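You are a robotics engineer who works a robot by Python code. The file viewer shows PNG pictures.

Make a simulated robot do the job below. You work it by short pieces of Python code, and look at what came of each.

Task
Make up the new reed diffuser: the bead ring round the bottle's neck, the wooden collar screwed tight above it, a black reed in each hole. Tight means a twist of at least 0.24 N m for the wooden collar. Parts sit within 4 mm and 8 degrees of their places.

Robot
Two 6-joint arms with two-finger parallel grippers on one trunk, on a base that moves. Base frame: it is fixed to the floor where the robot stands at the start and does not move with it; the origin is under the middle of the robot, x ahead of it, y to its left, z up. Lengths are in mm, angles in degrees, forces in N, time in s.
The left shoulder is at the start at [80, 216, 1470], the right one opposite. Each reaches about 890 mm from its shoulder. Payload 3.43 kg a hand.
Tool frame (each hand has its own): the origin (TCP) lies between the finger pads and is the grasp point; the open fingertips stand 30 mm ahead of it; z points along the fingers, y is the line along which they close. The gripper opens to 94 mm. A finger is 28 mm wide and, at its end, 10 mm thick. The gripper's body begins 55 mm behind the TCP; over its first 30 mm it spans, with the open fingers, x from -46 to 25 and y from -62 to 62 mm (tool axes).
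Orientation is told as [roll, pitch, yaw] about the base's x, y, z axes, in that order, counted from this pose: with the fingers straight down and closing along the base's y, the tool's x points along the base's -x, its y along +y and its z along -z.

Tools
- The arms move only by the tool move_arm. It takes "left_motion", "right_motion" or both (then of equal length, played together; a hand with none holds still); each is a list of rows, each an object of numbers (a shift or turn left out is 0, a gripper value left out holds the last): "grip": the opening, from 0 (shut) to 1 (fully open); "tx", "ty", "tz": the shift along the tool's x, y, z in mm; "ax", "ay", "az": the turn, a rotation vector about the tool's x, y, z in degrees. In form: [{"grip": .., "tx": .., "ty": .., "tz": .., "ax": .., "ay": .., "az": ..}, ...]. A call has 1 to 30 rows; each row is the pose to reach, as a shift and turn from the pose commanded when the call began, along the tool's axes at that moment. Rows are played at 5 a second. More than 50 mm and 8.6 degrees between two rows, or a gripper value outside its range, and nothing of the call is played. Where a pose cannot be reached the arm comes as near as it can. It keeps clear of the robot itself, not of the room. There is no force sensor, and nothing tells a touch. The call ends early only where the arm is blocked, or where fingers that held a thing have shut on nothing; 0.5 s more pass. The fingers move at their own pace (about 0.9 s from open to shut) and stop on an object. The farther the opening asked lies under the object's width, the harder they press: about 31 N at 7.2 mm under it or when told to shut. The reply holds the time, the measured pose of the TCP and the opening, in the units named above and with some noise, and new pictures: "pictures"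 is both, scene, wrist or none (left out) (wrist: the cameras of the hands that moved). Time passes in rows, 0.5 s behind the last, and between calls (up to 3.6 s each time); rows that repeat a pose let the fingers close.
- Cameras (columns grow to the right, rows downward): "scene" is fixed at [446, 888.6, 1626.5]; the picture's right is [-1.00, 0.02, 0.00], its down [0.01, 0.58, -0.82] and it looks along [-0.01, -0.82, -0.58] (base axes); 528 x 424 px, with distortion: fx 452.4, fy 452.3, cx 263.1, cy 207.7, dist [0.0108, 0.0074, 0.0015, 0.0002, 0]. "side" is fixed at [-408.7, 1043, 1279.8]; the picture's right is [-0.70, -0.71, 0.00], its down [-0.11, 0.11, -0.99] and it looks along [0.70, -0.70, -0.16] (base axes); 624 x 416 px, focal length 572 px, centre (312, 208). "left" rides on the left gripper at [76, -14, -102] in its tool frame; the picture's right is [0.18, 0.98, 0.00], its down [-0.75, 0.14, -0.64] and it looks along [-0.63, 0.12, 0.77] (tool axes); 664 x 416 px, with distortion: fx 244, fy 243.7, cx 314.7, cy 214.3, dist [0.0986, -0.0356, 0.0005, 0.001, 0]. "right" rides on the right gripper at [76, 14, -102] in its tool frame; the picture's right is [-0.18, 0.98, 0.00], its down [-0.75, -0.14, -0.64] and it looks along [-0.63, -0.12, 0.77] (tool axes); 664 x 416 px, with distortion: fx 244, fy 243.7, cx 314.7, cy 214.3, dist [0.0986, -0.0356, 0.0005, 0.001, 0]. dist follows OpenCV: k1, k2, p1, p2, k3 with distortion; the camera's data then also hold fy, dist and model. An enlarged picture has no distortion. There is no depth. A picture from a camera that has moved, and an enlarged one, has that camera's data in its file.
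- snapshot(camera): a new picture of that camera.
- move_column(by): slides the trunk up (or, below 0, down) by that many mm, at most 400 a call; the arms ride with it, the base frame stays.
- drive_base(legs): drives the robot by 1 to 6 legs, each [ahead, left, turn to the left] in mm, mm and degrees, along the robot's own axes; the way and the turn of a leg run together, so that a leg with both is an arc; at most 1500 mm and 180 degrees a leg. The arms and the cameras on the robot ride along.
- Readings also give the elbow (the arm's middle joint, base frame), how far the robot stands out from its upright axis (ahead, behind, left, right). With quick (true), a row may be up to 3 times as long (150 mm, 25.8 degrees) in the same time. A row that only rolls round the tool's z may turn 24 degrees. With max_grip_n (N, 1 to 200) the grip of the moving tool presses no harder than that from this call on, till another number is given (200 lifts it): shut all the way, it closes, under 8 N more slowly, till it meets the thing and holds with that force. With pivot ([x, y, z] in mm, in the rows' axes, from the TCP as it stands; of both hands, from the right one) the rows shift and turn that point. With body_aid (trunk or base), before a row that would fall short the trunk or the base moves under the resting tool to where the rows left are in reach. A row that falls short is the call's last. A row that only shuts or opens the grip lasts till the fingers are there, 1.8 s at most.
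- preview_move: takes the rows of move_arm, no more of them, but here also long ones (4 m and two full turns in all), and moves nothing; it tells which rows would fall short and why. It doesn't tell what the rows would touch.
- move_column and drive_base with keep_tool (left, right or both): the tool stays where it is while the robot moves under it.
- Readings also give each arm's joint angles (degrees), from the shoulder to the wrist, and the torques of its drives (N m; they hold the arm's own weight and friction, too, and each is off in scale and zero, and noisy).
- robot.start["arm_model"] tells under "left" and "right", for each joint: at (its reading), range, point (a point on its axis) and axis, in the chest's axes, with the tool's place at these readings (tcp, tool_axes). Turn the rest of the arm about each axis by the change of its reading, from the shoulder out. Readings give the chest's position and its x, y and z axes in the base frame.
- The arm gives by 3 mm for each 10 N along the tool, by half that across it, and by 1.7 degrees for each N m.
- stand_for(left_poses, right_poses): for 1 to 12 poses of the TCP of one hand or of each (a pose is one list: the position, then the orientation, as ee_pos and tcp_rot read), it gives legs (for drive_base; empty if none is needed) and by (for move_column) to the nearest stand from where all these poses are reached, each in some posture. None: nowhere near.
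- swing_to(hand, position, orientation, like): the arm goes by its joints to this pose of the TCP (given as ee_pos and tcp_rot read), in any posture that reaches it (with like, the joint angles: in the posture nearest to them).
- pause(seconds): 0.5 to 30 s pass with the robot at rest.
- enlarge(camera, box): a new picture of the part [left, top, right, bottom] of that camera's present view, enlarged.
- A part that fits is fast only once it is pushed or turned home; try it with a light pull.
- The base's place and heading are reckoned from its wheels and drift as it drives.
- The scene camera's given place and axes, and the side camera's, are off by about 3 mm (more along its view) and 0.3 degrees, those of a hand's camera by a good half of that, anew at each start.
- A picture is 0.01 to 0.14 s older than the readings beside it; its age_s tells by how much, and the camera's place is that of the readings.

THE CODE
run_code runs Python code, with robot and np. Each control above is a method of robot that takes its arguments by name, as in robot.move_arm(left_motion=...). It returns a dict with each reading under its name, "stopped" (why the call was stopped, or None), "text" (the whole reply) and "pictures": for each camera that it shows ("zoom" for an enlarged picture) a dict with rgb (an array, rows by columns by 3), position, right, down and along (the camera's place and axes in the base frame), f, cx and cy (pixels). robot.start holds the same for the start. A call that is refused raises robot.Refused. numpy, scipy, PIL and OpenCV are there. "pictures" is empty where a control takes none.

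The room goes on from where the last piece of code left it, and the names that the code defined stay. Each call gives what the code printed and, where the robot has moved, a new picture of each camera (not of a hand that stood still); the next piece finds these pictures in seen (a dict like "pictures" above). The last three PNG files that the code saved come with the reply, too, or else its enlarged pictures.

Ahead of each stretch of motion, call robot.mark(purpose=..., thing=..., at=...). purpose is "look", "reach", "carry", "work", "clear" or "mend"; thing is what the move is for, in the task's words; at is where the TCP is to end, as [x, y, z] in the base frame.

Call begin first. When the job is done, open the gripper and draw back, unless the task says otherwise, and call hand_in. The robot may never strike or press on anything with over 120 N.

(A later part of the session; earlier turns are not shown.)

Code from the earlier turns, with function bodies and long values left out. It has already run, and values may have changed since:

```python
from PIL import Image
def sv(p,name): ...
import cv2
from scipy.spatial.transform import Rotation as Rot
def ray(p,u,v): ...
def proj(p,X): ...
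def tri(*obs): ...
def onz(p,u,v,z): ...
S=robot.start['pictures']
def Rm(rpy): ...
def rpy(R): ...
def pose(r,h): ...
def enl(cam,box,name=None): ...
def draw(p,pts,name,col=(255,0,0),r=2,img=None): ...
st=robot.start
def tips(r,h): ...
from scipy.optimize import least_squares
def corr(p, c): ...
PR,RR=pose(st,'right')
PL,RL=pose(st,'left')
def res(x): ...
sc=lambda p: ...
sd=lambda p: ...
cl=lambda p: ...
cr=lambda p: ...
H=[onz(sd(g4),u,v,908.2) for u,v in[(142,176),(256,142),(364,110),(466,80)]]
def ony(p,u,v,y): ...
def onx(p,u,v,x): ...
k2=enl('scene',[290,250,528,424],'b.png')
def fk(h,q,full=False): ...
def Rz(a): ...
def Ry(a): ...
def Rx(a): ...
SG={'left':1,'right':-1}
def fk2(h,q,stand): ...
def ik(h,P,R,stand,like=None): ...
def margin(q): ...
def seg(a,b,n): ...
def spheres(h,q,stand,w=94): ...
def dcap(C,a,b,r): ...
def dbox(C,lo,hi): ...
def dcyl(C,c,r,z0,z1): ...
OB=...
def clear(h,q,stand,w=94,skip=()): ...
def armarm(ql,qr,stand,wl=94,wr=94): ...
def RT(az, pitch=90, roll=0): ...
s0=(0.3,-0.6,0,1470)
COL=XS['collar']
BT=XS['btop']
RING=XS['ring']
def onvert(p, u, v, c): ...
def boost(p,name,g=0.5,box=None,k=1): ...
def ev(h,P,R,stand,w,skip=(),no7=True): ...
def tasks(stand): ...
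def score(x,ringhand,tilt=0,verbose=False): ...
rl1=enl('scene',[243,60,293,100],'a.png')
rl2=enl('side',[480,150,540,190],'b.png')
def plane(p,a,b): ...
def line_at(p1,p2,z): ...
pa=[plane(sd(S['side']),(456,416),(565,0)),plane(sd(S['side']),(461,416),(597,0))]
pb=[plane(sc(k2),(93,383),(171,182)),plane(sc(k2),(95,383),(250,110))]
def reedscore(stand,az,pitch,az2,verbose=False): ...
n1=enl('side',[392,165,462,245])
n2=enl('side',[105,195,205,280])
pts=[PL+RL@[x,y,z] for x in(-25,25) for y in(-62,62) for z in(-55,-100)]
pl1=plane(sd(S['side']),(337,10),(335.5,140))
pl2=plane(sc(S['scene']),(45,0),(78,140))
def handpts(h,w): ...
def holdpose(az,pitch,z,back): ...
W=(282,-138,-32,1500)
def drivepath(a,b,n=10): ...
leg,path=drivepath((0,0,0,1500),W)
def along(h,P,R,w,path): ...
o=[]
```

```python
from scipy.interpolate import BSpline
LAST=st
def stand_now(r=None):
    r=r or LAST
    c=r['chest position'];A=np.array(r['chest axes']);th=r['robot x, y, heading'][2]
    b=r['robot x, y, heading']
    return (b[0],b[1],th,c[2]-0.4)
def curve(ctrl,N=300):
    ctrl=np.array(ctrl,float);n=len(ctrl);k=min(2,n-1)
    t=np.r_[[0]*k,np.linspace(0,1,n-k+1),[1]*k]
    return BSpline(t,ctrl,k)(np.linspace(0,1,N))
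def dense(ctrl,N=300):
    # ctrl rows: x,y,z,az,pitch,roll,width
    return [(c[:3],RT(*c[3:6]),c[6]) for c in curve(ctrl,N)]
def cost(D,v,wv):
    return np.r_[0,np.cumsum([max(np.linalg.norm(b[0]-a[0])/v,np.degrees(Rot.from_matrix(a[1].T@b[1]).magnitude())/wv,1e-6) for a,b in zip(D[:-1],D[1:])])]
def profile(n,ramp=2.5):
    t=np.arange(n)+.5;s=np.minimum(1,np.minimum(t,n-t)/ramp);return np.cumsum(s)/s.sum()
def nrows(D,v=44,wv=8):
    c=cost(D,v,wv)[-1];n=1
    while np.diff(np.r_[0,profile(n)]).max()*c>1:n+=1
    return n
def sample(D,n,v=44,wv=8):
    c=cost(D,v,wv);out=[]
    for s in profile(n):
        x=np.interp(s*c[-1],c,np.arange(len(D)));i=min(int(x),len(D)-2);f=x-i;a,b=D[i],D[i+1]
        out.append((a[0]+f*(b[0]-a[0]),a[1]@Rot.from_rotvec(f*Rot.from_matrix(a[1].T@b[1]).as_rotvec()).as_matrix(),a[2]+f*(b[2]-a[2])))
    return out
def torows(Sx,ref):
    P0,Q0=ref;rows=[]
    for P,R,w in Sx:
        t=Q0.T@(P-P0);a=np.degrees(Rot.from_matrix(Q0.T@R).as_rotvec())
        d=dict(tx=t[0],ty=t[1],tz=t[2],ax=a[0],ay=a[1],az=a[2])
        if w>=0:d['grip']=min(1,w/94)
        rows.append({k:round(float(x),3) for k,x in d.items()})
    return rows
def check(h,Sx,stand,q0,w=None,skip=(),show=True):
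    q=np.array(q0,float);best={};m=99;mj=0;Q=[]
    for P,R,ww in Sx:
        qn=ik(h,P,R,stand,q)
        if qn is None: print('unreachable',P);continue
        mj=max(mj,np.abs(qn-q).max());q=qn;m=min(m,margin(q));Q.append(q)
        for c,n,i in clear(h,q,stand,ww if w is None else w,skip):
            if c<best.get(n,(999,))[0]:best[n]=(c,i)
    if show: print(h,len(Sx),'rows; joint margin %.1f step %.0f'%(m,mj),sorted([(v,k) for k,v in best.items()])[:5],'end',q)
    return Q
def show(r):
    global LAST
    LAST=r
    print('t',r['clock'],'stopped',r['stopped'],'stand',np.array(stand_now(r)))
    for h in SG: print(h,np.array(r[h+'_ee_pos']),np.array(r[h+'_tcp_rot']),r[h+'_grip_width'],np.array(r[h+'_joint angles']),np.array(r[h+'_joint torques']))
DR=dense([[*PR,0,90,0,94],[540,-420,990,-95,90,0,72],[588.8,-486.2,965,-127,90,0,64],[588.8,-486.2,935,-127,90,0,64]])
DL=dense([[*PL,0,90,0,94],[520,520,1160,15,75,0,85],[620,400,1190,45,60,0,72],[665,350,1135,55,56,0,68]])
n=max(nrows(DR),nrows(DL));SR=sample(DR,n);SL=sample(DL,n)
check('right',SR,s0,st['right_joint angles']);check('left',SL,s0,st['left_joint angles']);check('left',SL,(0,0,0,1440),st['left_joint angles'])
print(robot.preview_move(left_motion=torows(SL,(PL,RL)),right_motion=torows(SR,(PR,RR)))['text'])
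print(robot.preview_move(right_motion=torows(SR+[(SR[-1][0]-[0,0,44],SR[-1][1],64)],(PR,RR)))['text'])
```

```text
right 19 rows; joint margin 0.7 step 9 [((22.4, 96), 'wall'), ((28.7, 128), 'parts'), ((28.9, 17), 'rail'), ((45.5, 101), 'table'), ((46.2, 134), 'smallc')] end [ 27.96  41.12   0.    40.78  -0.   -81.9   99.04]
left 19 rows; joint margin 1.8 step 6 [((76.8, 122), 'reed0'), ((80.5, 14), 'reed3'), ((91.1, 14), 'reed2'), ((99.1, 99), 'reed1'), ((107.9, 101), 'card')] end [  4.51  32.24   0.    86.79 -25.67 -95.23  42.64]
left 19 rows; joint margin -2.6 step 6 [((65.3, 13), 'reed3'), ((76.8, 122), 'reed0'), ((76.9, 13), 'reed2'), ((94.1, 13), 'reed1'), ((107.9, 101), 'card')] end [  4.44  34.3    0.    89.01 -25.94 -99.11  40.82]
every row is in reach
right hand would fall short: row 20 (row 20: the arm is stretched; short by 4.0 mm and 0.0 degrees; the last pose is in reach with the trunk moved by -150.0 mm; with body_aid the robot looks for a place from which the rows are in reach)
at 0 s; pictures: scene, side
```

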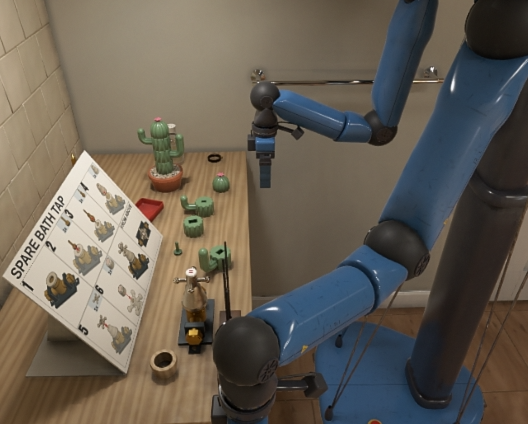

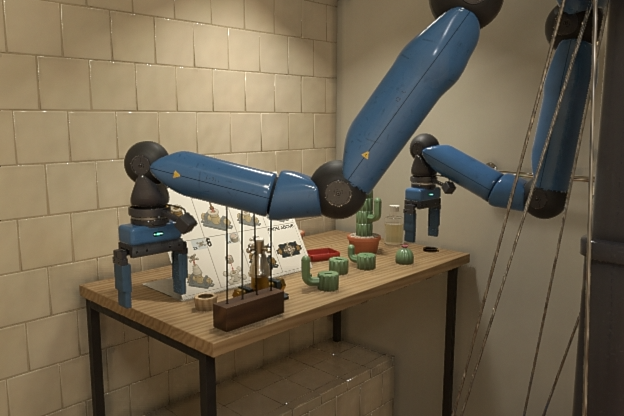

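```python
DL=dense([[*PL,0,90,0,94],[520,520,1140,18,66,0,85],[620,400,1175,45,57,0,72],[665,350,1125,55,56,0,68]])
n=max(nrows(DR),nrows(DL));SR=sample(DR,n);SL=sample(DL,n)
check('left',SL,s0,st['left_joint angles'])
CMD={'left':(PL,RL),'right':(PR,RR)}
def play(left=None,right=None,**kw):
    a={}
    if left: a['left_motion']=torows(left,CMD['left'])
    if right: a['right_motion']=torows(right,CMD['right'])
    r=robot.move_arm(**a,**kw)
    if left: CMD['left']=left[-1][:2]
    if right: CMD['right']=right[-1][:2]
    show(r)
    if r['stopped']: print(r['text'])
    return r
robot.mark(purpose='reach',thing='bead ring',at=[589,-486,891])
r=play(SL,SR,pictures='wrist');print(r['text'])
```

```text
left 19 rows; joint margin 8.3 step 6 [((73.0, 122), 'reed0'), ((75.1, 99), 'reed1'), ((75.5, 99), 'reed2'), ((76.6, 15), 'reed3'), ((103.0, 101), 'card')] end [  4.51  31.63   0.    85.92 -25.62 -93.9   43.28]
t 4.3 stopped None stand [   0.3   -0.6   -0.  1470. ]
left [ 664.8  349.1 1125.5] [  0.  -34.   54.9] 69.2 [  4.3  31.6   0.   86.  -25.7 -94.   43.3] [-0.11 17.41  0.21  7.09 -0.3   0.44  0.06]
right [ 588.4 -485.5  934.7] [   0.    0. -127.] 64.2 [ 27.9  41.1   0.   41.1  -0.1 -82.1  99.1] [ 0.74 29.58  0.63  5.38  0.11  0.   -0.07]
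clock: 4.3
left_ee_pos: [664.8, 349.1, 1125.5]
left_tcp_rot: [0.0, -34.0, 54.9]
left_grip_width: 69.2
left_joint angles: [4.3, 31.6, 0.0, 86.0, -25.7, -94.0, 43.3]
left_joint torques: [-0.11, 17.41, 0.21, 7.09, -0.3, 0.44, 0.06]
left_elbow: [301.5, 232.2, 1181.7]
right_ee_pos: [588.4, -485.5, 934.7]
right_tcp_rot: [0.0, 0.0, -127.0]
right_grip_width: 64.2
right_joint angles: [27.9, 41.1, 0.0, 41.1, -0.1, -82.1, 99.1]
right_joint torques: [0.74, 29.58, 0.63, 5.38, 0.11, 0.0, -0.07]
right_elbow: [314.0, -338.2, 1221.2]
left joints allow a turn about the tool's z of: [210.0, -120.0]
right joints allow a turn about the tool's z of: [70.0, -270.0]
trunk travel left (down, up): [-801.0, 39.0]
robot x, y, heading: [0.3, -0.6, -0.0]
stands out: [717.0, 332.0, 397.0, 537.0]
chest position: [1.2, -0.3, 1470.4]
chest axes: [[1.0, 0.0, 0.0], [0.0, 1.0, -0.0001], [0.0, 0.0001, 1.0]]
at 4 s; pictures: scene, right, left, side
```

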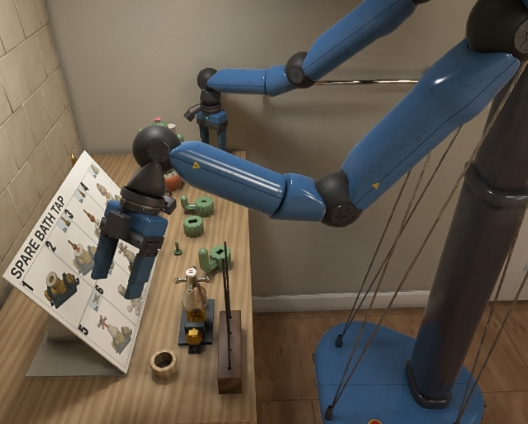

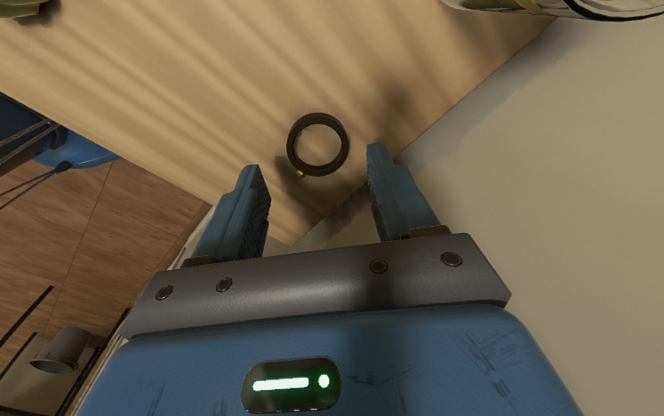

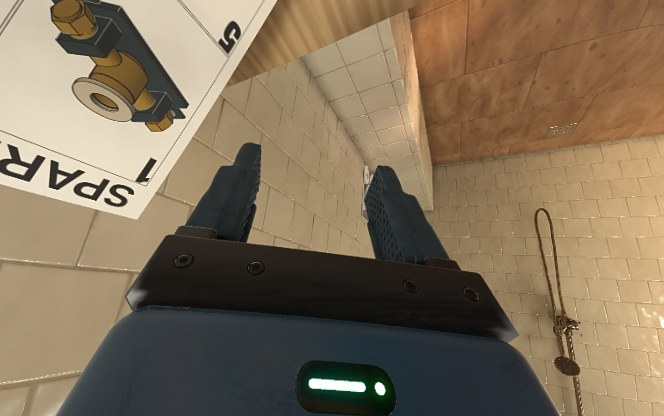

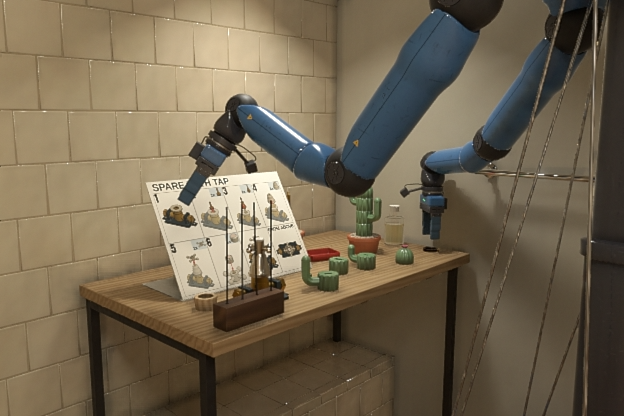

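```python
def circ(c,r,n=24,R=np.eye(3)):
    a=np.linspace(0,2*np.pi,n,endpoint=False);return list(np.array(c)+r*np.stack([np.cos(a),np.sin(a),0*a],1)@R.T)
def gam(p,g=.55): return (255*(p['rgb']/255.)**g).astype(np.uint8)
r1=LAST
a1=enl('right',[230,90,410,200]);a2=enl('side',[410,222,455,258]);a3=enl('side',[215,175,285,215])
draw(cr(a1),circ(RING,23.5)+circ(RING-[0,0,10],23.5)+tips(LAST,'right'),'a.png',r=1,img=gam(a1))
draw(sd(a2),circ(RING,23.5)+tips(LAST,'right'),'b.png',r=1,img=gam(a2));sv(a3,'c.png')
a4=enl('scene',[200,232,260,292]);a5=enl('scene',[195,300,265,400])
```

```text
at 4 s; pictures: a.png, b.png, c.png
```

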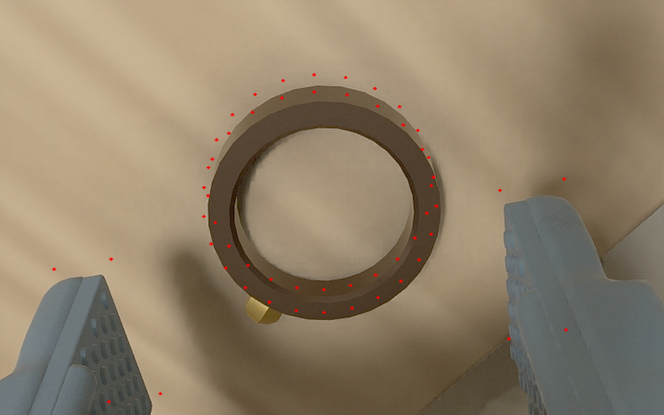

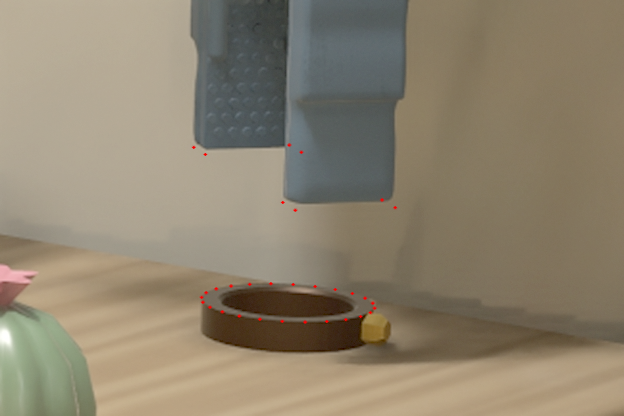

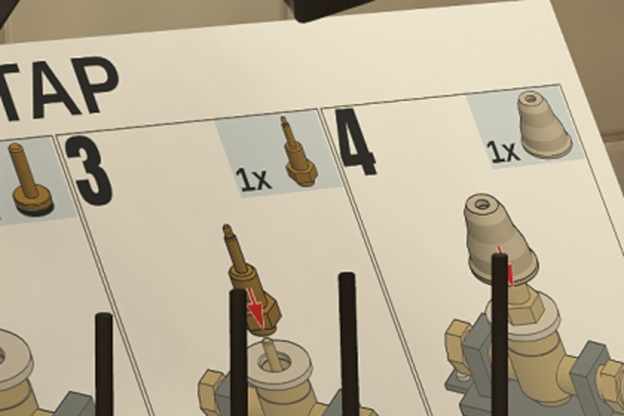

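```python
def column(by,**kw):
    r=robot.move_column(by=by,**kw)
    for h in SG:
        if kw.get('keep_tool') not in(h,'both'): CMD[h]=(CMD[h][0]+[0,0,by],CMD[h][1])
    show(r);return r
r=column(-44)
a1b=enl('right',[230,110,410,220]);a2b=enl('side',[410,222,455,258])
draw(a1b,tips(LAST,'right'),'a.png',r=1,img=gam(a1b))
draw(sd(a2b),tips(LAST,'right'),'b.png',r=1,img=gam(a2b));sv(a4,'c.png')
```

```text
t 5.5 stopped None stand [   0.3   -0.6   -0.  1423.5]
left [ 665.3  348.6 1082.4] [  0.  -34.   54.9] 69.2 [  4.3  31.7   0.   86.  -25.7 -94.   43.2] [-0.62 17.98 -0.41  6.46 -0.37  0.59  0.21]
right [ 587.7 -485.5  892.9] [   0.    0. -127.] 64.2 [ 27.9  41.    0.   41.3  -0.1 -82.3  99.1] [ 0.47 29.29  0.54  4.67  0.04  0.09 -0.16]
at 5 s; pictures: scene, right, left, side, a.png, b.png, c.png
```

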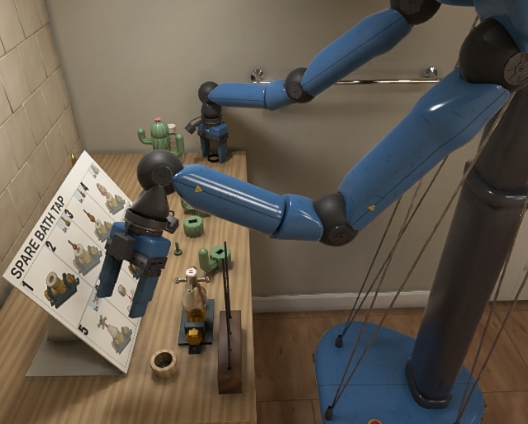

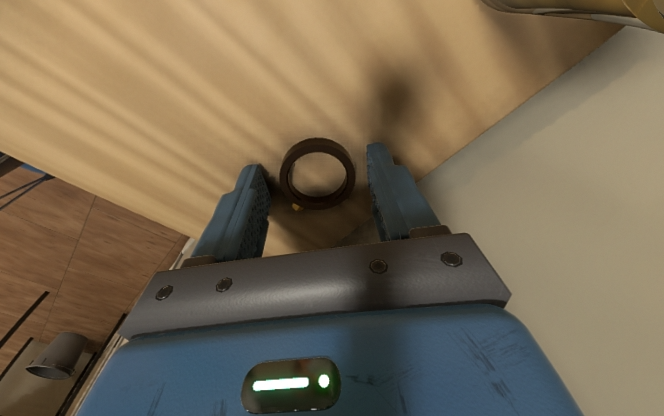

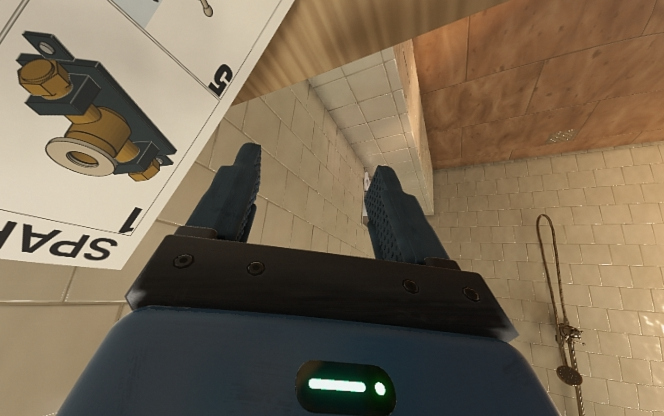

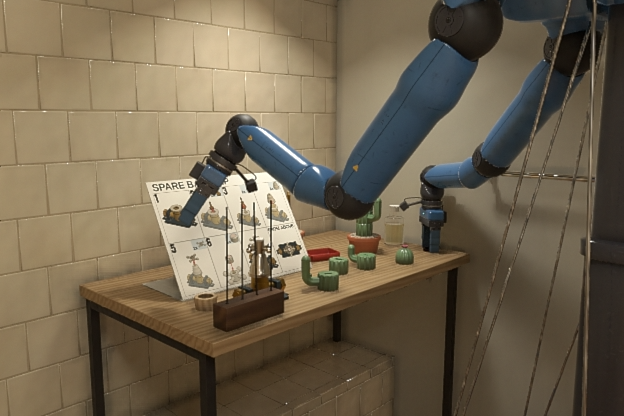

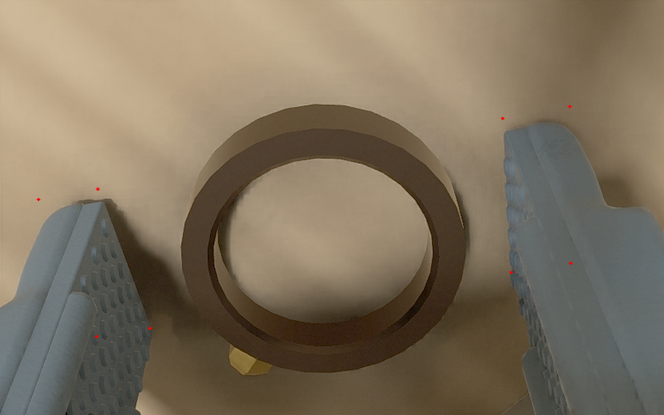

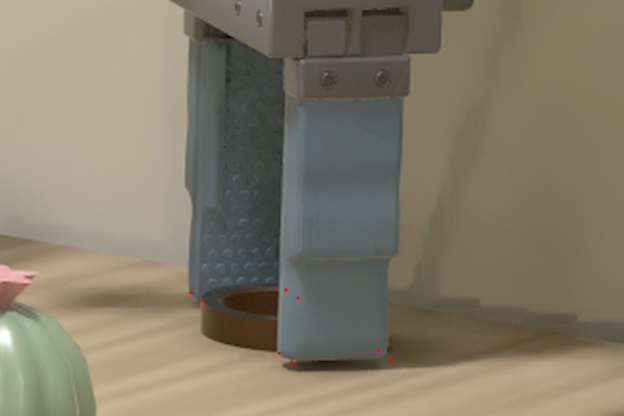

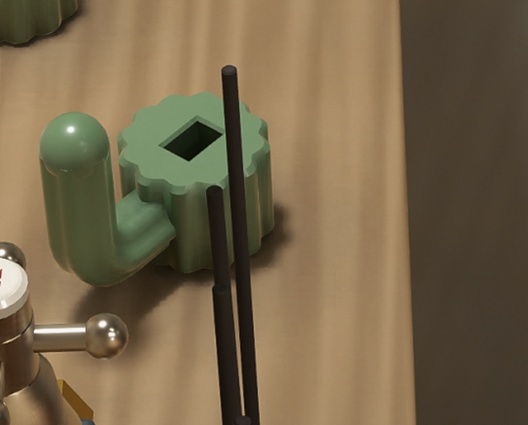

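```python
def grip(h,w,**kw):
    r=robot.move_arm(**{h+'_motion':[{'grip':w/94}]},**kw);show(r);return r
r=grip('right',0,max_grip_n=15)
if 42<r['right_grip_width']<50:
    robot.mark(purpose='carry',thing='bead ring',at=[723,-472,988])
    r=column(75)
    a6=enl('right',[230,110,410,220]);a7=enl('side',[405,195,460,240])
    draw(a6,[],'a.png',img=gam(a6));draw(sd(a7),tips(LAST,'right'),'b.png',r=1,img=gam(a7))
```

```text
t 6.8 stopped None stand [   0.3   -0.6   -0.  1423.5]
left [ 666.   348.6 1080.6] [  0.  -33.9  54.8] 69.2 [  4.3  31.7   0.   86.  -25.7 -94.   43.3] [-0.59 18.18 -0.89  6.82 -0.52  0.46  0.12]
right [ 588.8 -486.4  892.3] [  -0.1    0.  -127. ] 46.1 [ 27.9  41.2   0.   41.   -0.1 -82.1  99.1] [-0.1  28.6   0.57  4.97  0.09 -0.03 -0.09]
t 8.3 stopped None stand [   0.3   -0.6   -0.  1500.9]
left [ 664.7  348.5 1155.2] [  0.  -33.9  54.8] 69.2 [  4.4  31.6   0.   85.9 -25.6 -93.8  43.3] [-0.42 18.17 -0.41  6.86 -0.55  0.39  0.05]
right [ 589.3 -484.8  966.8] [   0.    0. -127.] 46.1 [ 27.9  41.1   0.   40.9  -0.1 -82.   99.1] [ 0.   28.55  0.4   4.99  0.09 -0.07 -0.11]
at 8 s; pictures: scene, right, left, side, a.png, b.png
```

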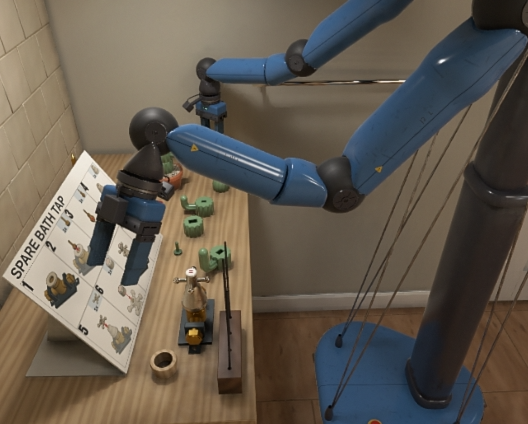

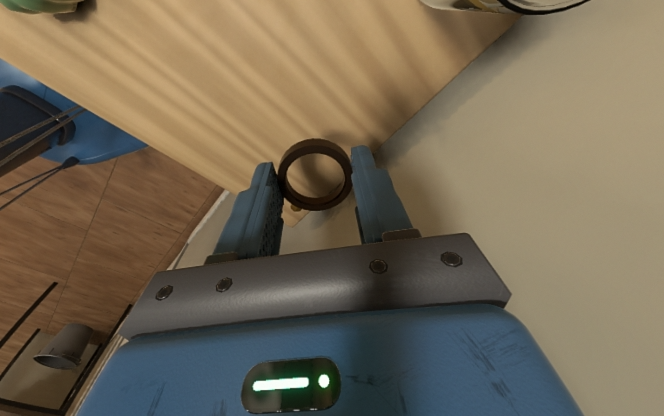

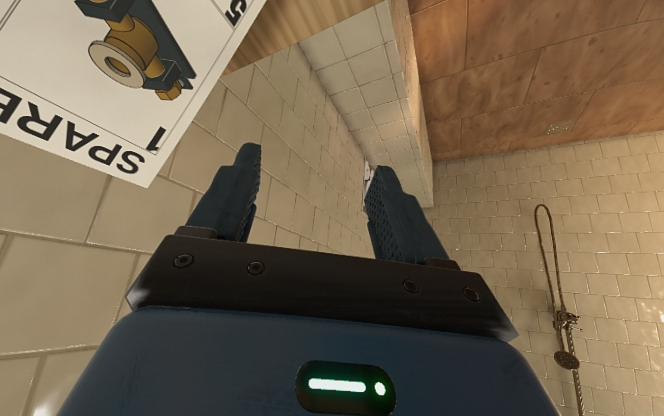

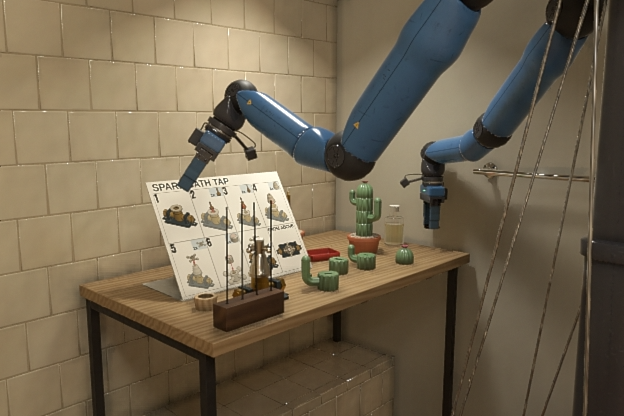

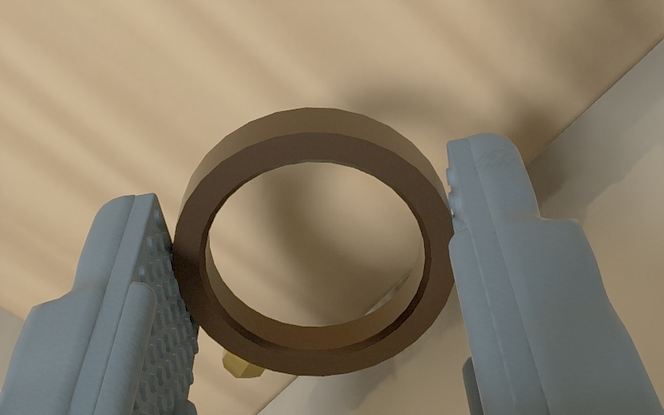

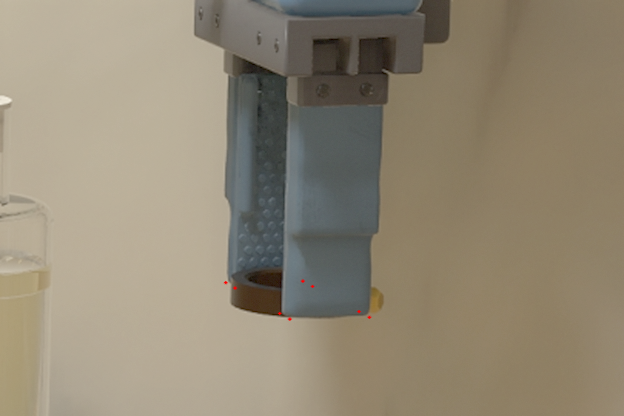

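```python
P0=CMD['right'][0]
D=dense([[*P0,-127,90,0,-1],[610,-470,1020,-129,90,0,-1],[660,-455,1035,-132,90,0,-1]])
SR=sample(D,nrows(D));check('right',SR,stand_now(),LAST['right_joint angles'],46)
r=play(right=SR)
leg,path=drivepath(stand_now(),W,16);print(leg)
print(along('right',*CMD['right'],46,path),along('left',*CMD['left'],69,path))
print(ik('left',*CMD['left'],W),ik('right',*CMD['right'],W))
```

```text
right 4 rows; joint margin 8.7 step 9 [((20.4, 134), 'bottle'), ((26.0, 96), 'wall'), ((53.6, 17), 'rail'), ((63.6, 99), 'cactus'), ((88.3, 101), 'table')] end [ 22.38  54.93   0.    26.65  -0.   -81.59 109.62]
t 9.6 stopped None stand [   0.3   -0.6   -0.  1500.9]
left [ 665.   348.2 1155.7] [  0.  -33.9  54.8] 69.2 [  4.4  31.6   0.   85.9 -25.6 -93.8  43.3] [-0.38 17.66 -0.08  6.33 -0.43  0.4   0.15]
right [ 659.5 -454.2 1036.9] [   0.1   -0.3 -132. ] 46.1 [ 22.2  54.1   0.   28.6  -0.3 -82.7 109.8] [ 0.41 32.5   0.35  5.13  0.17 -0.07 -0.17]
[np.float64(312.7084496195534), np.float64(-55.144234709616626), -32.0]
(3.5, (20.4, 'bottle', 134)) (11.4, (61.4, 'reed3', 13))
[ 94.01  -1.2    0.   134.11   3.96 -99.08  -5.2 ] [ -19.84   14.24    0.     97.3    -0.   -111.54  119.84]
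at 10 s; pictures: scene, right, side
```

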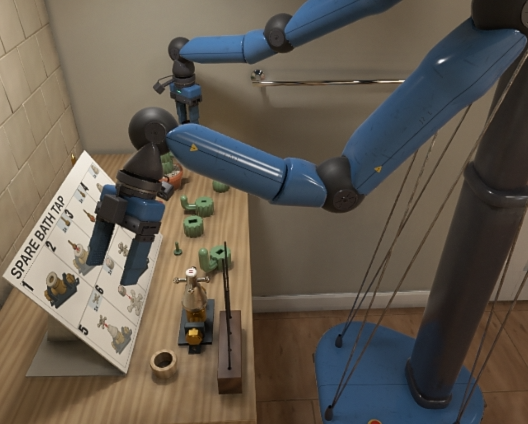

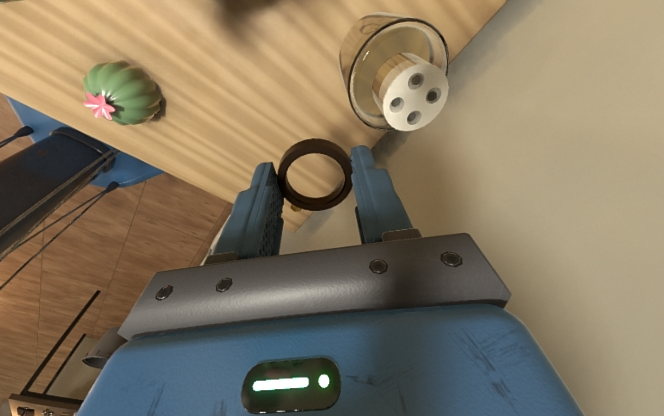

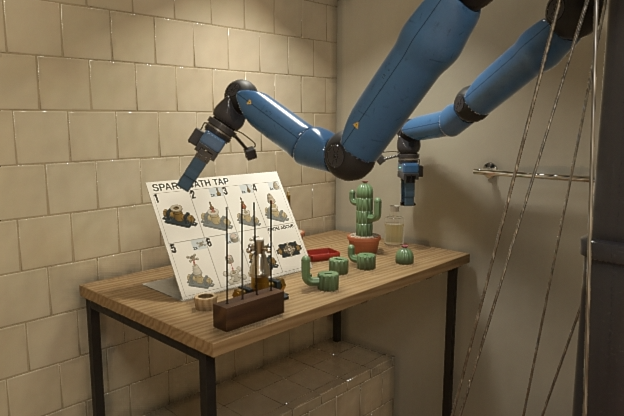

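```python
rpre=LAST
b1=enl('right',[320,5,500,140],'a.png');b2=enl('side',[375,170,430,225]);b3=enl('side',[170,130,240,200]);b4=enl('scene',[80,205,170,290]);b5=enl('left',[0,0,300,200]);b6=enl('right',[60,45,190,140])
W=(277,-138,-32,1500);leg,path=drivepath(stand_now(),W,16)
r=robot.drive_base(legs=[[float(x) for x in leg]],keep_tool='both');show(r);print(r['text'])
c1=enl('right',[320,5,500,140],'b.png');c2=enl('side',[375,170,430,225]);c3=enl('side',[170,130,240,200]);c4=enl('scene',[80,205,170,290]);c5=enl('left',[0,0,300,200]);c6=enl('right',[60,45,190,140])
```

```text
t 16.3 stopped None stand [ 279.5 -139.3  -31.3 1500.4]
left [ 658.8  355.6 1155.7] [ -0.1 -33.9  55.5] 69.2 [ 93.   -1.    0.  133.7   3.5 -98.9  -4.6] [-0.23  7.59 -0.8   5.81  0.12  0.5   0.08]
right [ 663.3 -448.2 1036.5] [   0.2    0.  -131.4] 46.1 [ -20.    14.8    0.    96.7   -0.1 -111.3  120.2] [ 0.26 19.62  0.35  4.68  0.15  0.   -0.13]
clock: 16.3
left_ee_pos: [658.8, 355.6, 1155.7]
left_tcp_rot: [-0.1, -33.9, 55.5]
left_grip_width: 69.2
left_joint angles: [93.0, -1.0, 0.0, 133.7, 3.5, -98.9, -4.6]
left_joint torques: [-0.23, 7.59, -0.8, 5.81, 0.12, 0.5, 0.08]
left_elbow: [471.2, 31.1, 1138.0]
right_ee_pos: [663.3, -448.2, 1036.5]
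right_tcp_rot: [0.2, 0.0, -131.4]
right_grip_width: 46.1
right_joint angles: [-20.0, 14.8, 0.0, 96.7, -0.1, -111.3, 120.2]
right_joint torques: [0.26, 19.62, 0.35, 4.68, 0.15, 0.0, -0.13]
right_elbow: [358.8, -388.2, 1161.9]
trunk travel left (down, up): [-832.0, 8.0]
robot x, y, heading: [279.5, -139.3, -31.3]
stands out: [544.0, 383.0, 649.0, 351.0]
chest position: [276.6, -137.7, 1500.8]
chest axes: [[0.8546, -0.5193, -0.0004], [0.5193, 0.8546, -0.0002], [0.0005, -0.0001, 1.0]]
at 16 s; pictures: scene, right, left, side, a.png, b.png
```

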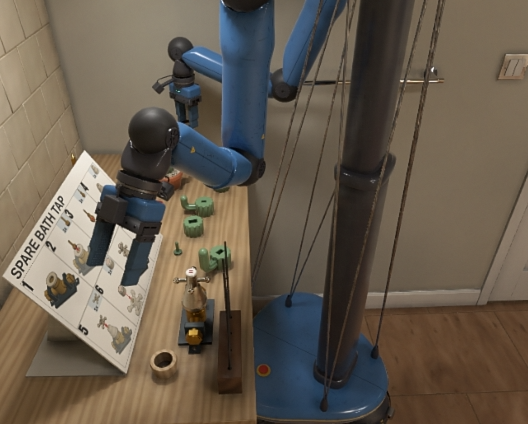

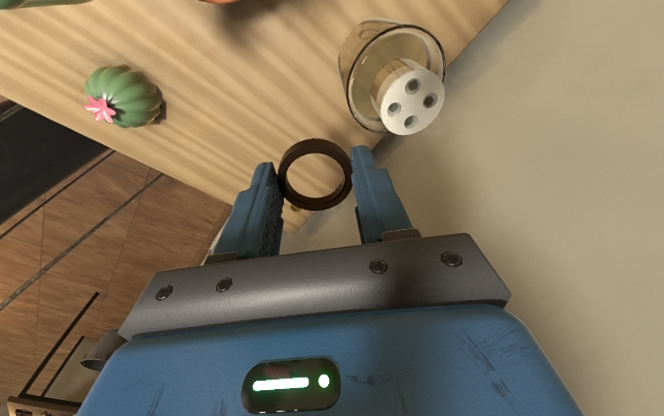

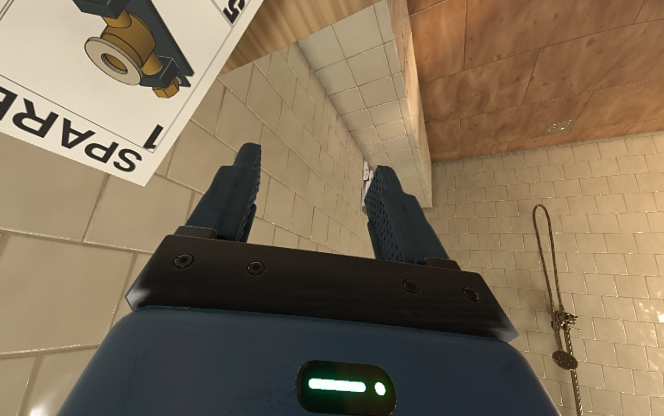

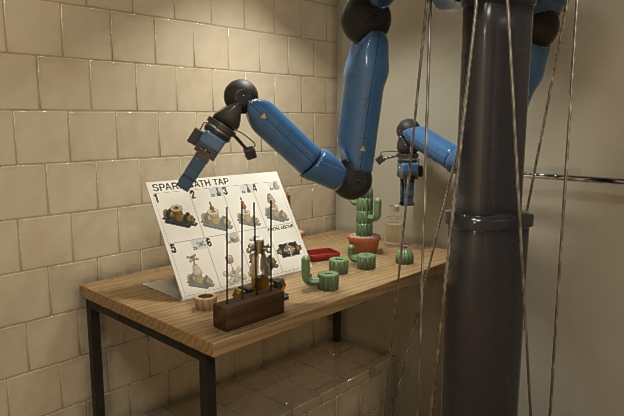

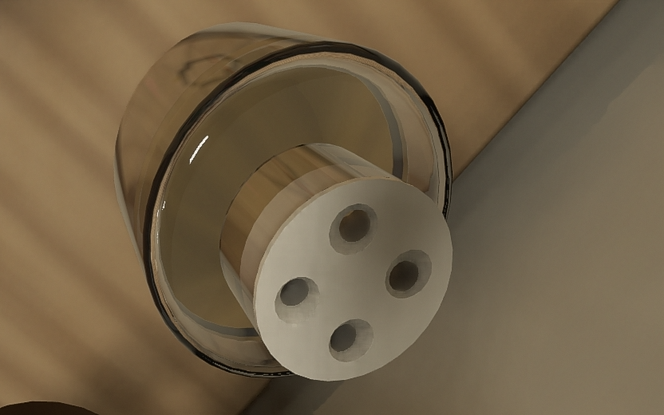

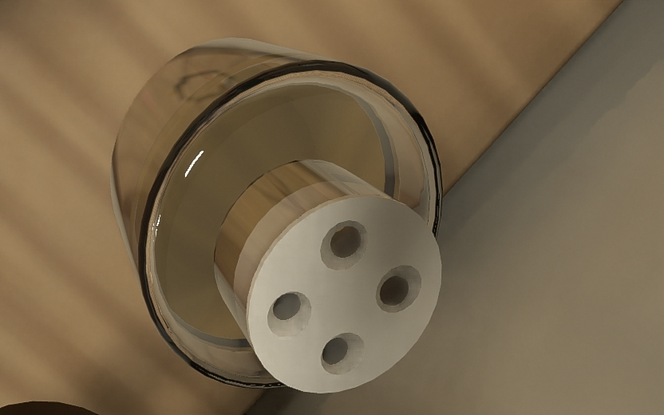

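```python
from scipy.ndimage import map_coordinates, gaussian_filter
def edgepts(p,c,r,R=np.eye(3),arcs=((0,360),),search=10,n=90,sign=0,sig=1.0):
    g=gaussian_filter((p['rgb'].astype(float).mean(2)/255)**.55,sig);out=[]
    for a in np.arange(0,360,360/n):
        if not any((a-lo)%360<=hi-lo for lo,hi in arcs): continue
        e=R@[np.cos(np.radians(a)),np.sin(np.radians(a)),0];t=R@[-np.sin(np.radians(a)),np.cos(np.radians(a)),0]
        u=proj(p,c+r*e);tt=proj(p,c+r*e+.1*t)-u;nn=np.array([tt[1],-tt[0]]);nn/=np.linalg.norm(nn)
        if nn@(proj(p,c+(r+.1)*e)-u)<0: nn=-nn
        s=np.arange(-search,search+.01,.25);xy=u+s[:,None]*nn
        if xy.min()<1 or xy[:,0].max()>g.shape[1]-2 or xy[:,1].max()>g.shape[0]-2: continue
        d=np.gradient(map_coordinates(g,[xy[:,1],xy[:,0]],order=3))
        d=np.abs(d) if sign==0 else d*sign
        out.append(xy[d.argmax()])
    return np.array(out)
def fitcirc(p,c,r,R=np.eye(3),free='xyr',name=None,searches=(20,8,4),**kw):
    c=np.array(c,float)
    for se in searches:
        E=edgepts(p,c,r,R,search=se,**kw);rs=[ray(p,*e) for e in E];o=rs[0][0];Dd=np.array([d for _,d in rs])
        def un(x):
            v=dict(zip(free,x));return c+R@[v.get('x',0),v.get('y',0),v.get('z',0)],r+v.get('r',0),R@Rx(v.get('a',0))@Ry(v.get('b',0))
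        def f(x):
            cc,rr,Q=un(x);nz=Q[:,2];X=o+Dd*(((cc-o)@nz)/(Dd@nz))[:,None];return np.linalg.norm(X-cc,axis=1)-rr
        s=least_squares(f,np.zeros(len(free)),loss='soft_l1',f_scale=.1);s=least_squares(f,s.x,loss='cauchy',f_scale=.1);md=np.median(np.abs(f(s.x)));c,r,R=un(s.x)
    if name:
        im=draw(p,circ(c,r,36,R),None,r=1,img=gam(p))
        for e in E: cv2.circle(im,(int(round(e[0])),int(round(e[1]))),0,(0,255,0),-1)
        Image.fromarray(im).save(name)
    return c,r,R,round(md,3)
for nm,f in(('raw',lambda p:p),('cor',cr)):
    u=fitcirc(f(b1),onz(f(b1),353,275,BT[2]),17.2,name='a.png',searches=(10,5,3));v=fitcirc(f(c1),onz(f(c1),344,291,BT[2]),17.2,searches=(10,5,3))
    print(nm,'before',u[0],u[1],u[3],'after',v[0],v[1],v[3])
    print('  flower',onz(f(seen['right']),99,108,911))
dR=v[0]-u[0]
# left: feature flow on the card plane
cn=Ry(29)[:,0];cp=np.array([702,355,862.])
def onplane(p,u,v,X,n):
    o,d=ray(p,u,v);return o+d*((X-o)@n)/(d@n)
ga,gb=[cv2.cvtColor(p['rgb'],cv2.COLOR_RGB2GRAY) for p in(b5,c5)]
p0=cv2.goodFeaturesToTrack(ga,40,.1,8);p1,ok,_=cv2.calcOpticalFlowPyrLK(ga,gb,p0,None)
A_=np.array([onplane(cl(b5),*a[0],cp,cn) for a in p0]);print(A_.mean(0),len(A_))
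def T(x,X): return (np.atleast_2d(X)-[600,0,0])@Rz(x[2]).T+[600+x[0],x[1],0]
def f(x): return np.r_[((proj(cl(c5),T(x,A_))-p1[:,0])*.1).ravel(),(T(x,u[0])[0]-v[0])[:2]*2]
s=least_squares(f,np.zeros(3),loss='soft_l1');print(s.x,np.abs(s.fun).mean());DRIFT=s.x
print('bottle',T(DRIFT,BT),'collar',T(DRIFT,COL))
# ring in the tool frame
P,R=pose(LAST,'right');a8=enl('right',[240,120,400,220])
for nm,f in(('raw',lambda p:p),('cor',cr)):
    o=fitcirc(f(a8),P+R@[0,0,23.3],23.5,R,free='xyz',arcs=((-60,60),(120,240)),sign=1,name='b.png',searches=(12,6,3));print(nm,R.T@(o[0]-P),o[3])
    o=fitcirc(f(a8),o[0],23.5,R,free='xyzab',arcs=((-70,70),(110,250)),sign=1,searches=(4,));print(nm,R.T@(o[0]-P),R.T@o[2][:,2],o[3])
```

```text
raw before [ 719.69 -474.1   992.59] 16.7894732797146 0.104 after [ 721.85 -470.57  992.59] 16.98424270862509 0.094
  flower [ 552.6  -300.01  911.  ]
cor before [ 720.58 -474.58  992.59] 17.198198770855612 0.097 after [ 722.68 -471.06  992.59] 17.381188046642436 0.098
  flower [ 551.27 -297.1   911.  ]
[ 826.36  313.77 1086.36] 40
[-3.02  2.83  0.62] 0.11374438891915734
bottle [[ 725.2  -467.93  992.59]] collar [[619.47 347.66 885.87]]
raw [-4.29 -1.03 31.22] 0.141
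raw [-5.34 -1.23 33.11] [-0.04 -0.01  1.  ] 0.053
cor [-2.89 -1.23 28.11] 0.137
cor [-3.83 -1.38 29.72] [-0.04 -0.    1.  ] 0.056
at 16 s; pictures: a.png, b.png
```

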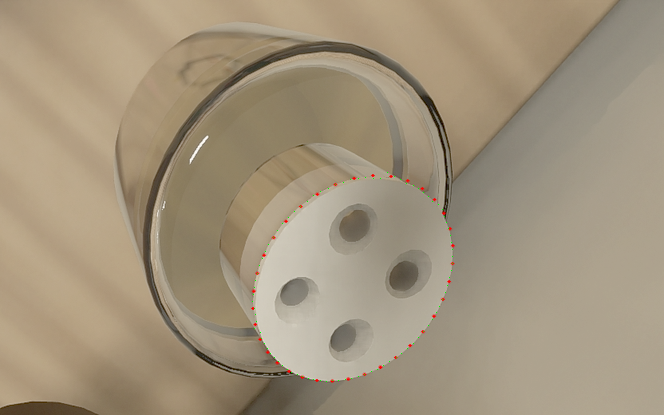

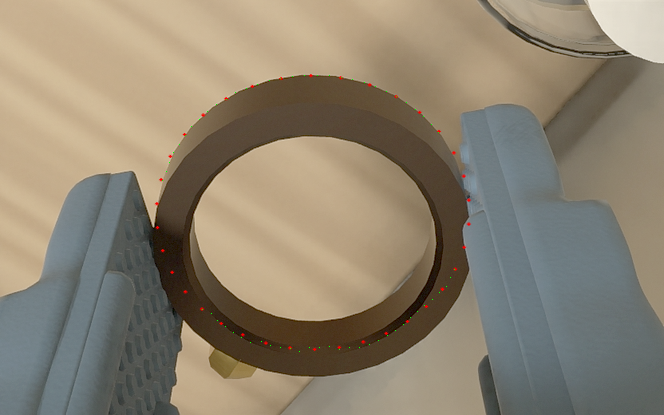

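```python
def Tinv(x,X): return (np.atleast_2d(X)-[600+x[0],x[1],0])@Rz(x[2])+[600,0,0]
def clear(h,q,stand,w=94,skip=()):
    C,r=spheres(h,q,stand,w);C=Tinv(DRIFT,C);o=[]
    for n,f in OB.items():
        if n not in skip:
            d=f(C)-r;o.append((round(float(d.min()),1),n,int(d.argmin())))
    return sorted(o)
def dr(p):
    q=dict(p);q['position']=T(DRIFT,p['position'])[0]
    for k in('right','down','along'): q[k]=Rz(DRIFT[2])@p[k]
    return q
SD=lambda p:dr(sd(p));SC=lambda p:dr(sc(p))
def stand_now(r=None):
    r=r or LAST
    c=r['chest position'];A=np.array(r['chest axes']);th=np.degrees(np.arctan2(A[0][1],A[0][0]))
    return (c[0]-A[0][0],c[1]-A[0][1],th,c[2]-0.4)
for h in SG:
    CMD[h]=pose(LAST,h);print(fk2(h,LAST[h+'_joint angles'],stand_now())['P']-CMD[h][0])
P,R=pose(LAST,'right')
for nm,f in(('raw',lambda p:p),('cor',cr)):
    c0=onplane(f(a8),315,228,P+23.3*R[:,2],R[:,2])
    o=fitcirc(f(a8),c0,23.5,R,free='xyz',arcs=((-70,70),(110,250)),sign=1,name='b.png',searches=(8,4,3));print(nm,R.T@(o[0]-P),o[3])
    o=fitcirc(f(a8),o[0],23.5,R,free='xyzab',arcs=((-70,70),(110,250)),sign=1,searches=(3,));print(nm,R.T@(o[0]-P),R.T@o[2][:,2],o[3])
D=dense([[*P,-131.4,90,0,-1],[724,-469.5,1032,-140,90,0,-1]])
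SR=sample(D,5);check('right',SR,stand_now(),LAST['right_joint angles'],46)
r=play(right=SR)
d1=enl('right',[240,110,400,220]);d2=enl('side',[378,190,414,222])
draw(d1,[],'a.png',img=gam(d1));draw(d2,[],'c.png',img=gam(d2,.8))
```

```text
[-0.52 -1.05 -0.24]
[-1.4  -1.17 -0.06]
raw [-4.1  -0.91 30.72] 0.149
raw [-5.33 -1.23 33.13] [-0.04 -0.    1.  ] 0.043
cor [-2.91 -1.26 28.13] 0.145
cor [-3.86 -1.38 29.79] [-0.04  0.    1.  ] 0.048
right 5 rows; joint margin 4.0 step 6 [((9.9, 131), 'bottle'), ((29.6, 78), 'wall'), ((39.8, 13), 'rail'), ((64.4, 99), 'cactus'), ((112.2, 107), 'pot')] end [ -19.1    25.07    0.     80.41   -0.   -105.49  127.81]
t 17.6 stopped None stand [ 274.55 -135.98  -31.29 1501.4 ]
left [ 658.3  355.7 1156. ] [ -0.1 -33.9  55.5] 69.2 [ 93.   -1.    0.  133.8   3.5 -98.9  -4.6] [-0.14  7.26 -0.17  5.74  0.05  0.63  0.1 ]
right [ 722.6 -468.  1032.9] [  -0.2   -0.1 -140. ] 46.1 [ -19.    25.     0.    80.6    0.  -105.8  127.8] [ 0.22 23.21  0.45  5.25  0.02  0.09 -0.15]
at 18 s; pictures: scene, right, side, b.png, a.png, c.png
```

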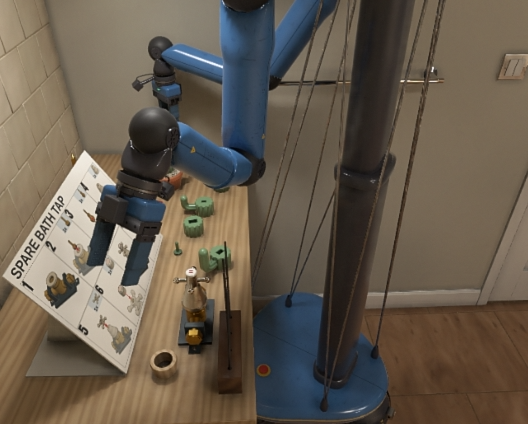

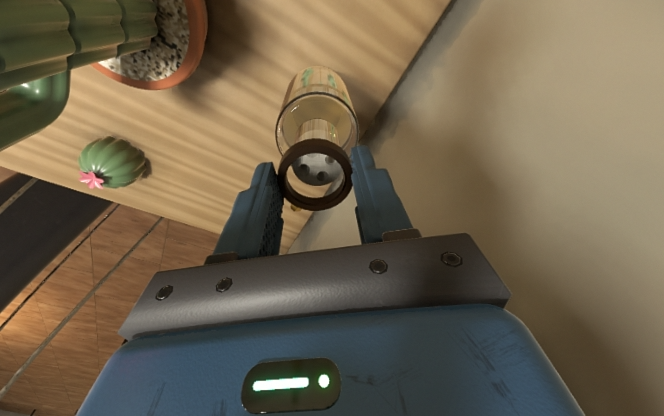

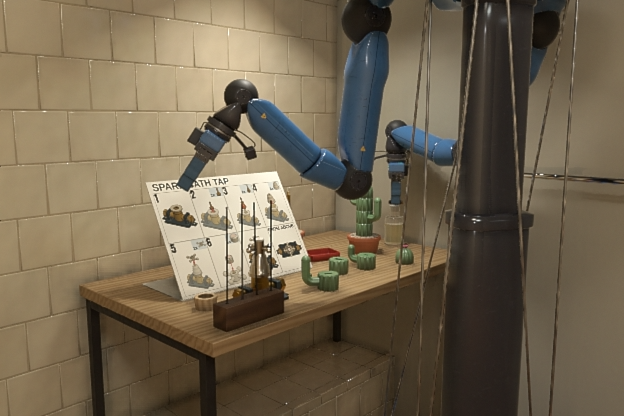

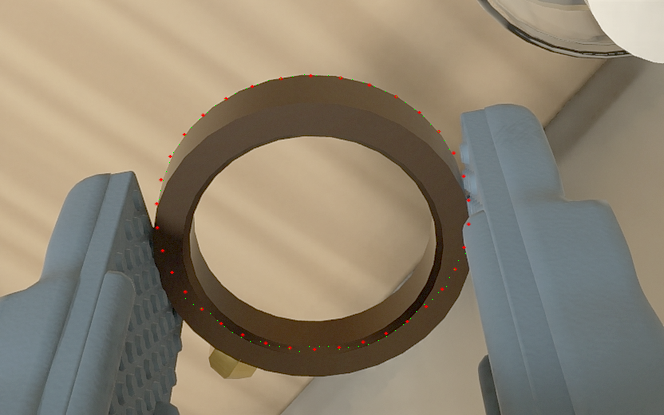

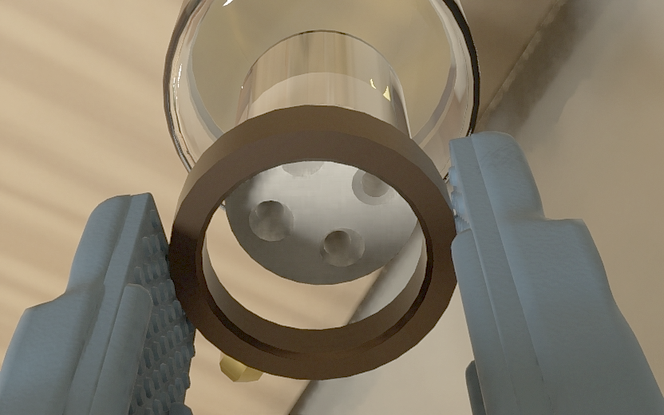

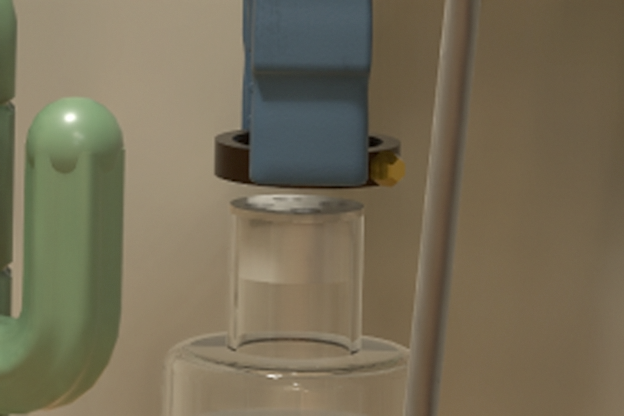

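```python
B=T(DRIFT,BT)[0]
rg=(onvert(SD(d2),215,139,B)+onvert(SD(d2),401,143,B))/2;fl=(onvert(SD(d2),230.5,203,B)+onvert(SD(d2),364.5,205,B))/2
print(rg,fl,onvert(SD(d2),215,176,B))
P,R=pose(LAST,'right')
def fitpts(p,E,c,r,R=np.eye(3),free='xyr'):
    rs=[ray(p,*e) for e in E];o=rs[0][0];Dd=np.array([d for _,d in rs]);c=np.array(c,float)
    def un(x):
        v=dict(zip(free,x));return c+R@[v.get('x',0),v.get('y',0),v.get('z',0)],r+v.get('r',0),R@Rx(v.get('a',0))@Ry(v.get('b',0))
    def f(x):
        cc,rr,Q=un(x);nz=Q[:,2];X=o+Dd*(((cc-o)@nz)/(Dd@nz))[:,None];return np.linalg.norm(X-cc,axis=1)-rr
    return un(least_squares(f,np.zeros(len(free))).x)
for nm,f in(('raw',lambda p:p),('cor',cr)):
    c0,_,_=fitpts(f(d1),[(312,132),(312,380),(170,262),(453,250),(215,168),(415,340)],P+23.3*R[:,2],23.5,R,'xyz');print(R.T@(c0-P))
    o=fitcirc(f(d1),c0,23.5,R,free='xyz',arcs=((-50,50),(110,250)),name='a.png',searches=(4,3));print(nm,'ring',R.T@(o[0]-P),o[3],o[0])
    o2=fitcirc(f(d1),c0,23.5,R,free='xyzab',arcs=((-50,50),(110,250)),searches=(4,3));print('   tilt',R.T@(o2[0]-P),R.T@o2[2][:,2],o2[3])
    zf=o[0][2]-(rg[1]-fl[1])
    c0,rr,_=fitpts(f(d1),[(226,207),(326,285),(416,224),(262,265),(385,267)],[B[0],B[1],zf],17.2,R,'xyr')
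    b=fitcirc(f(d1),c0,rr,R,free='xyr',arcs=((110,250),),name='b.png',searches=(4,3));print(nm,'neck',R.T@(b[0]-P),b[1],b[3],b[0],'diff tool',R.T@(b[0]-o[0]))
```

```text
[   2.15 1009.03] [ -0.03 992.75] [-21.02 999.4 ]
[-7.65 -1.34 29.65]
raw ring [-5.96 -0.6  27.2 ] 0.037 [ 717.55 -471.33 1005.72]
   tilt [-5.86 -0.62 27.03] [0. 0. 1.] 0.029
raw neck [-3.25  1.39 43.45] 17.01836840324743 0.03 [ 720.85 -471.09  989.45] diff tool [ 2.71  1.99 16.26]
[-6.14 -1.52 26.24]
cor ring [-4.44 -0.77 23.79] 0.032 [ 718.61 -470.23 1009.12]
   tilt [-4.37 -0.79 23.67] [0. 0. 1.] 0.037
cor neck [-1.8   1.22 40.05] 16.98509254425386 0.027 [ 721.86 -470.03  992.85] diff tool [ 2.64  1.99 16.26]
at 18 s; pictures: a.png, b.png
```

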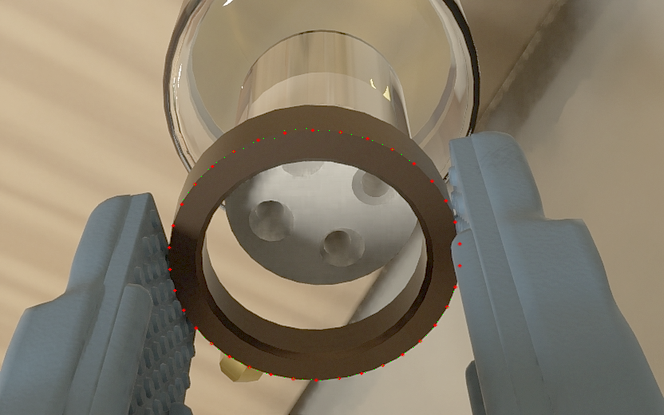

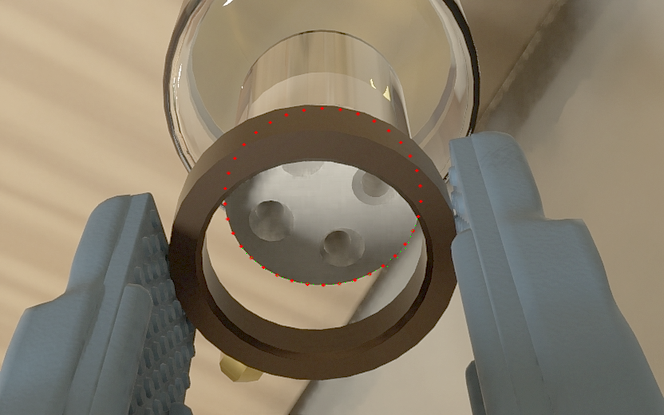

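```python
def shift(h,d,n=2,w=-1,**kw):
    P,R=CMD[h];s=profile(n) if n>2 else np.arange(1,n+1)/n
    return play(**{h:[(P+np.array(d)*k,R,w) for k in s]},**kw)
r=shift('right',CMD['right'][1]@[2.5,2.0,4.5],2)
def ringcheck(dz):
    global d1,d2
    d1=enl('right',[240,110,400,220]);d2=enl('side',[378,190,414,222]);P,R=pose(LAST,'right')
    o=fitcirc(cr(d1),P+R@[-4.4,-.8,23.8],23.5,R,free='xyz',arcs=((-50,50),(110,250)),searches=(5,3))
    b=fitcirc(cr(d1),o[0]+R@[0,0,dz],17.0,R,free='xy',arcs=((110,250),),name='a.png',searches=(10,5,3),sign=0)
    print('ring',R.T@(o[0]-P),o[3],'neck-ring',R.T@(b[0]-o[0]),b[3],b[0]);draw(d2,[],'b.png',img=gam(d2,.8))
ringcheck(11.8)
```

```text
t 18.2 stopped None stand [ 274.95 -135.98  -31.29 1501.4 ]
left [ 658.6  355.7 1155.9] [ -0.1 -33.9  55.5] 69.2 [ 93.   -1.    0.  133.8   3.5 -98.9  -4.6] [-0.46  7.18  0.    6.03 -0.04  0.64  0.1 ]
right [ 726.4 -469.  1028. ] [  -0.2   -0.1 -139.9] 46.1 [ -19.1   25.5    0.    79.     0.  -104.7  127.8] [-0.21 23.66  0.34  5.19  0.08  0.09 -0.11]
ring [-3.41 -1.07 24.02] 0.026 neck-ring [-0.09 -0.47 11.8 ] 0.003 [ 722.61 -470.02  992.2 ]
at 18 s; pictures: scene, right, side, a.png, b.png
```

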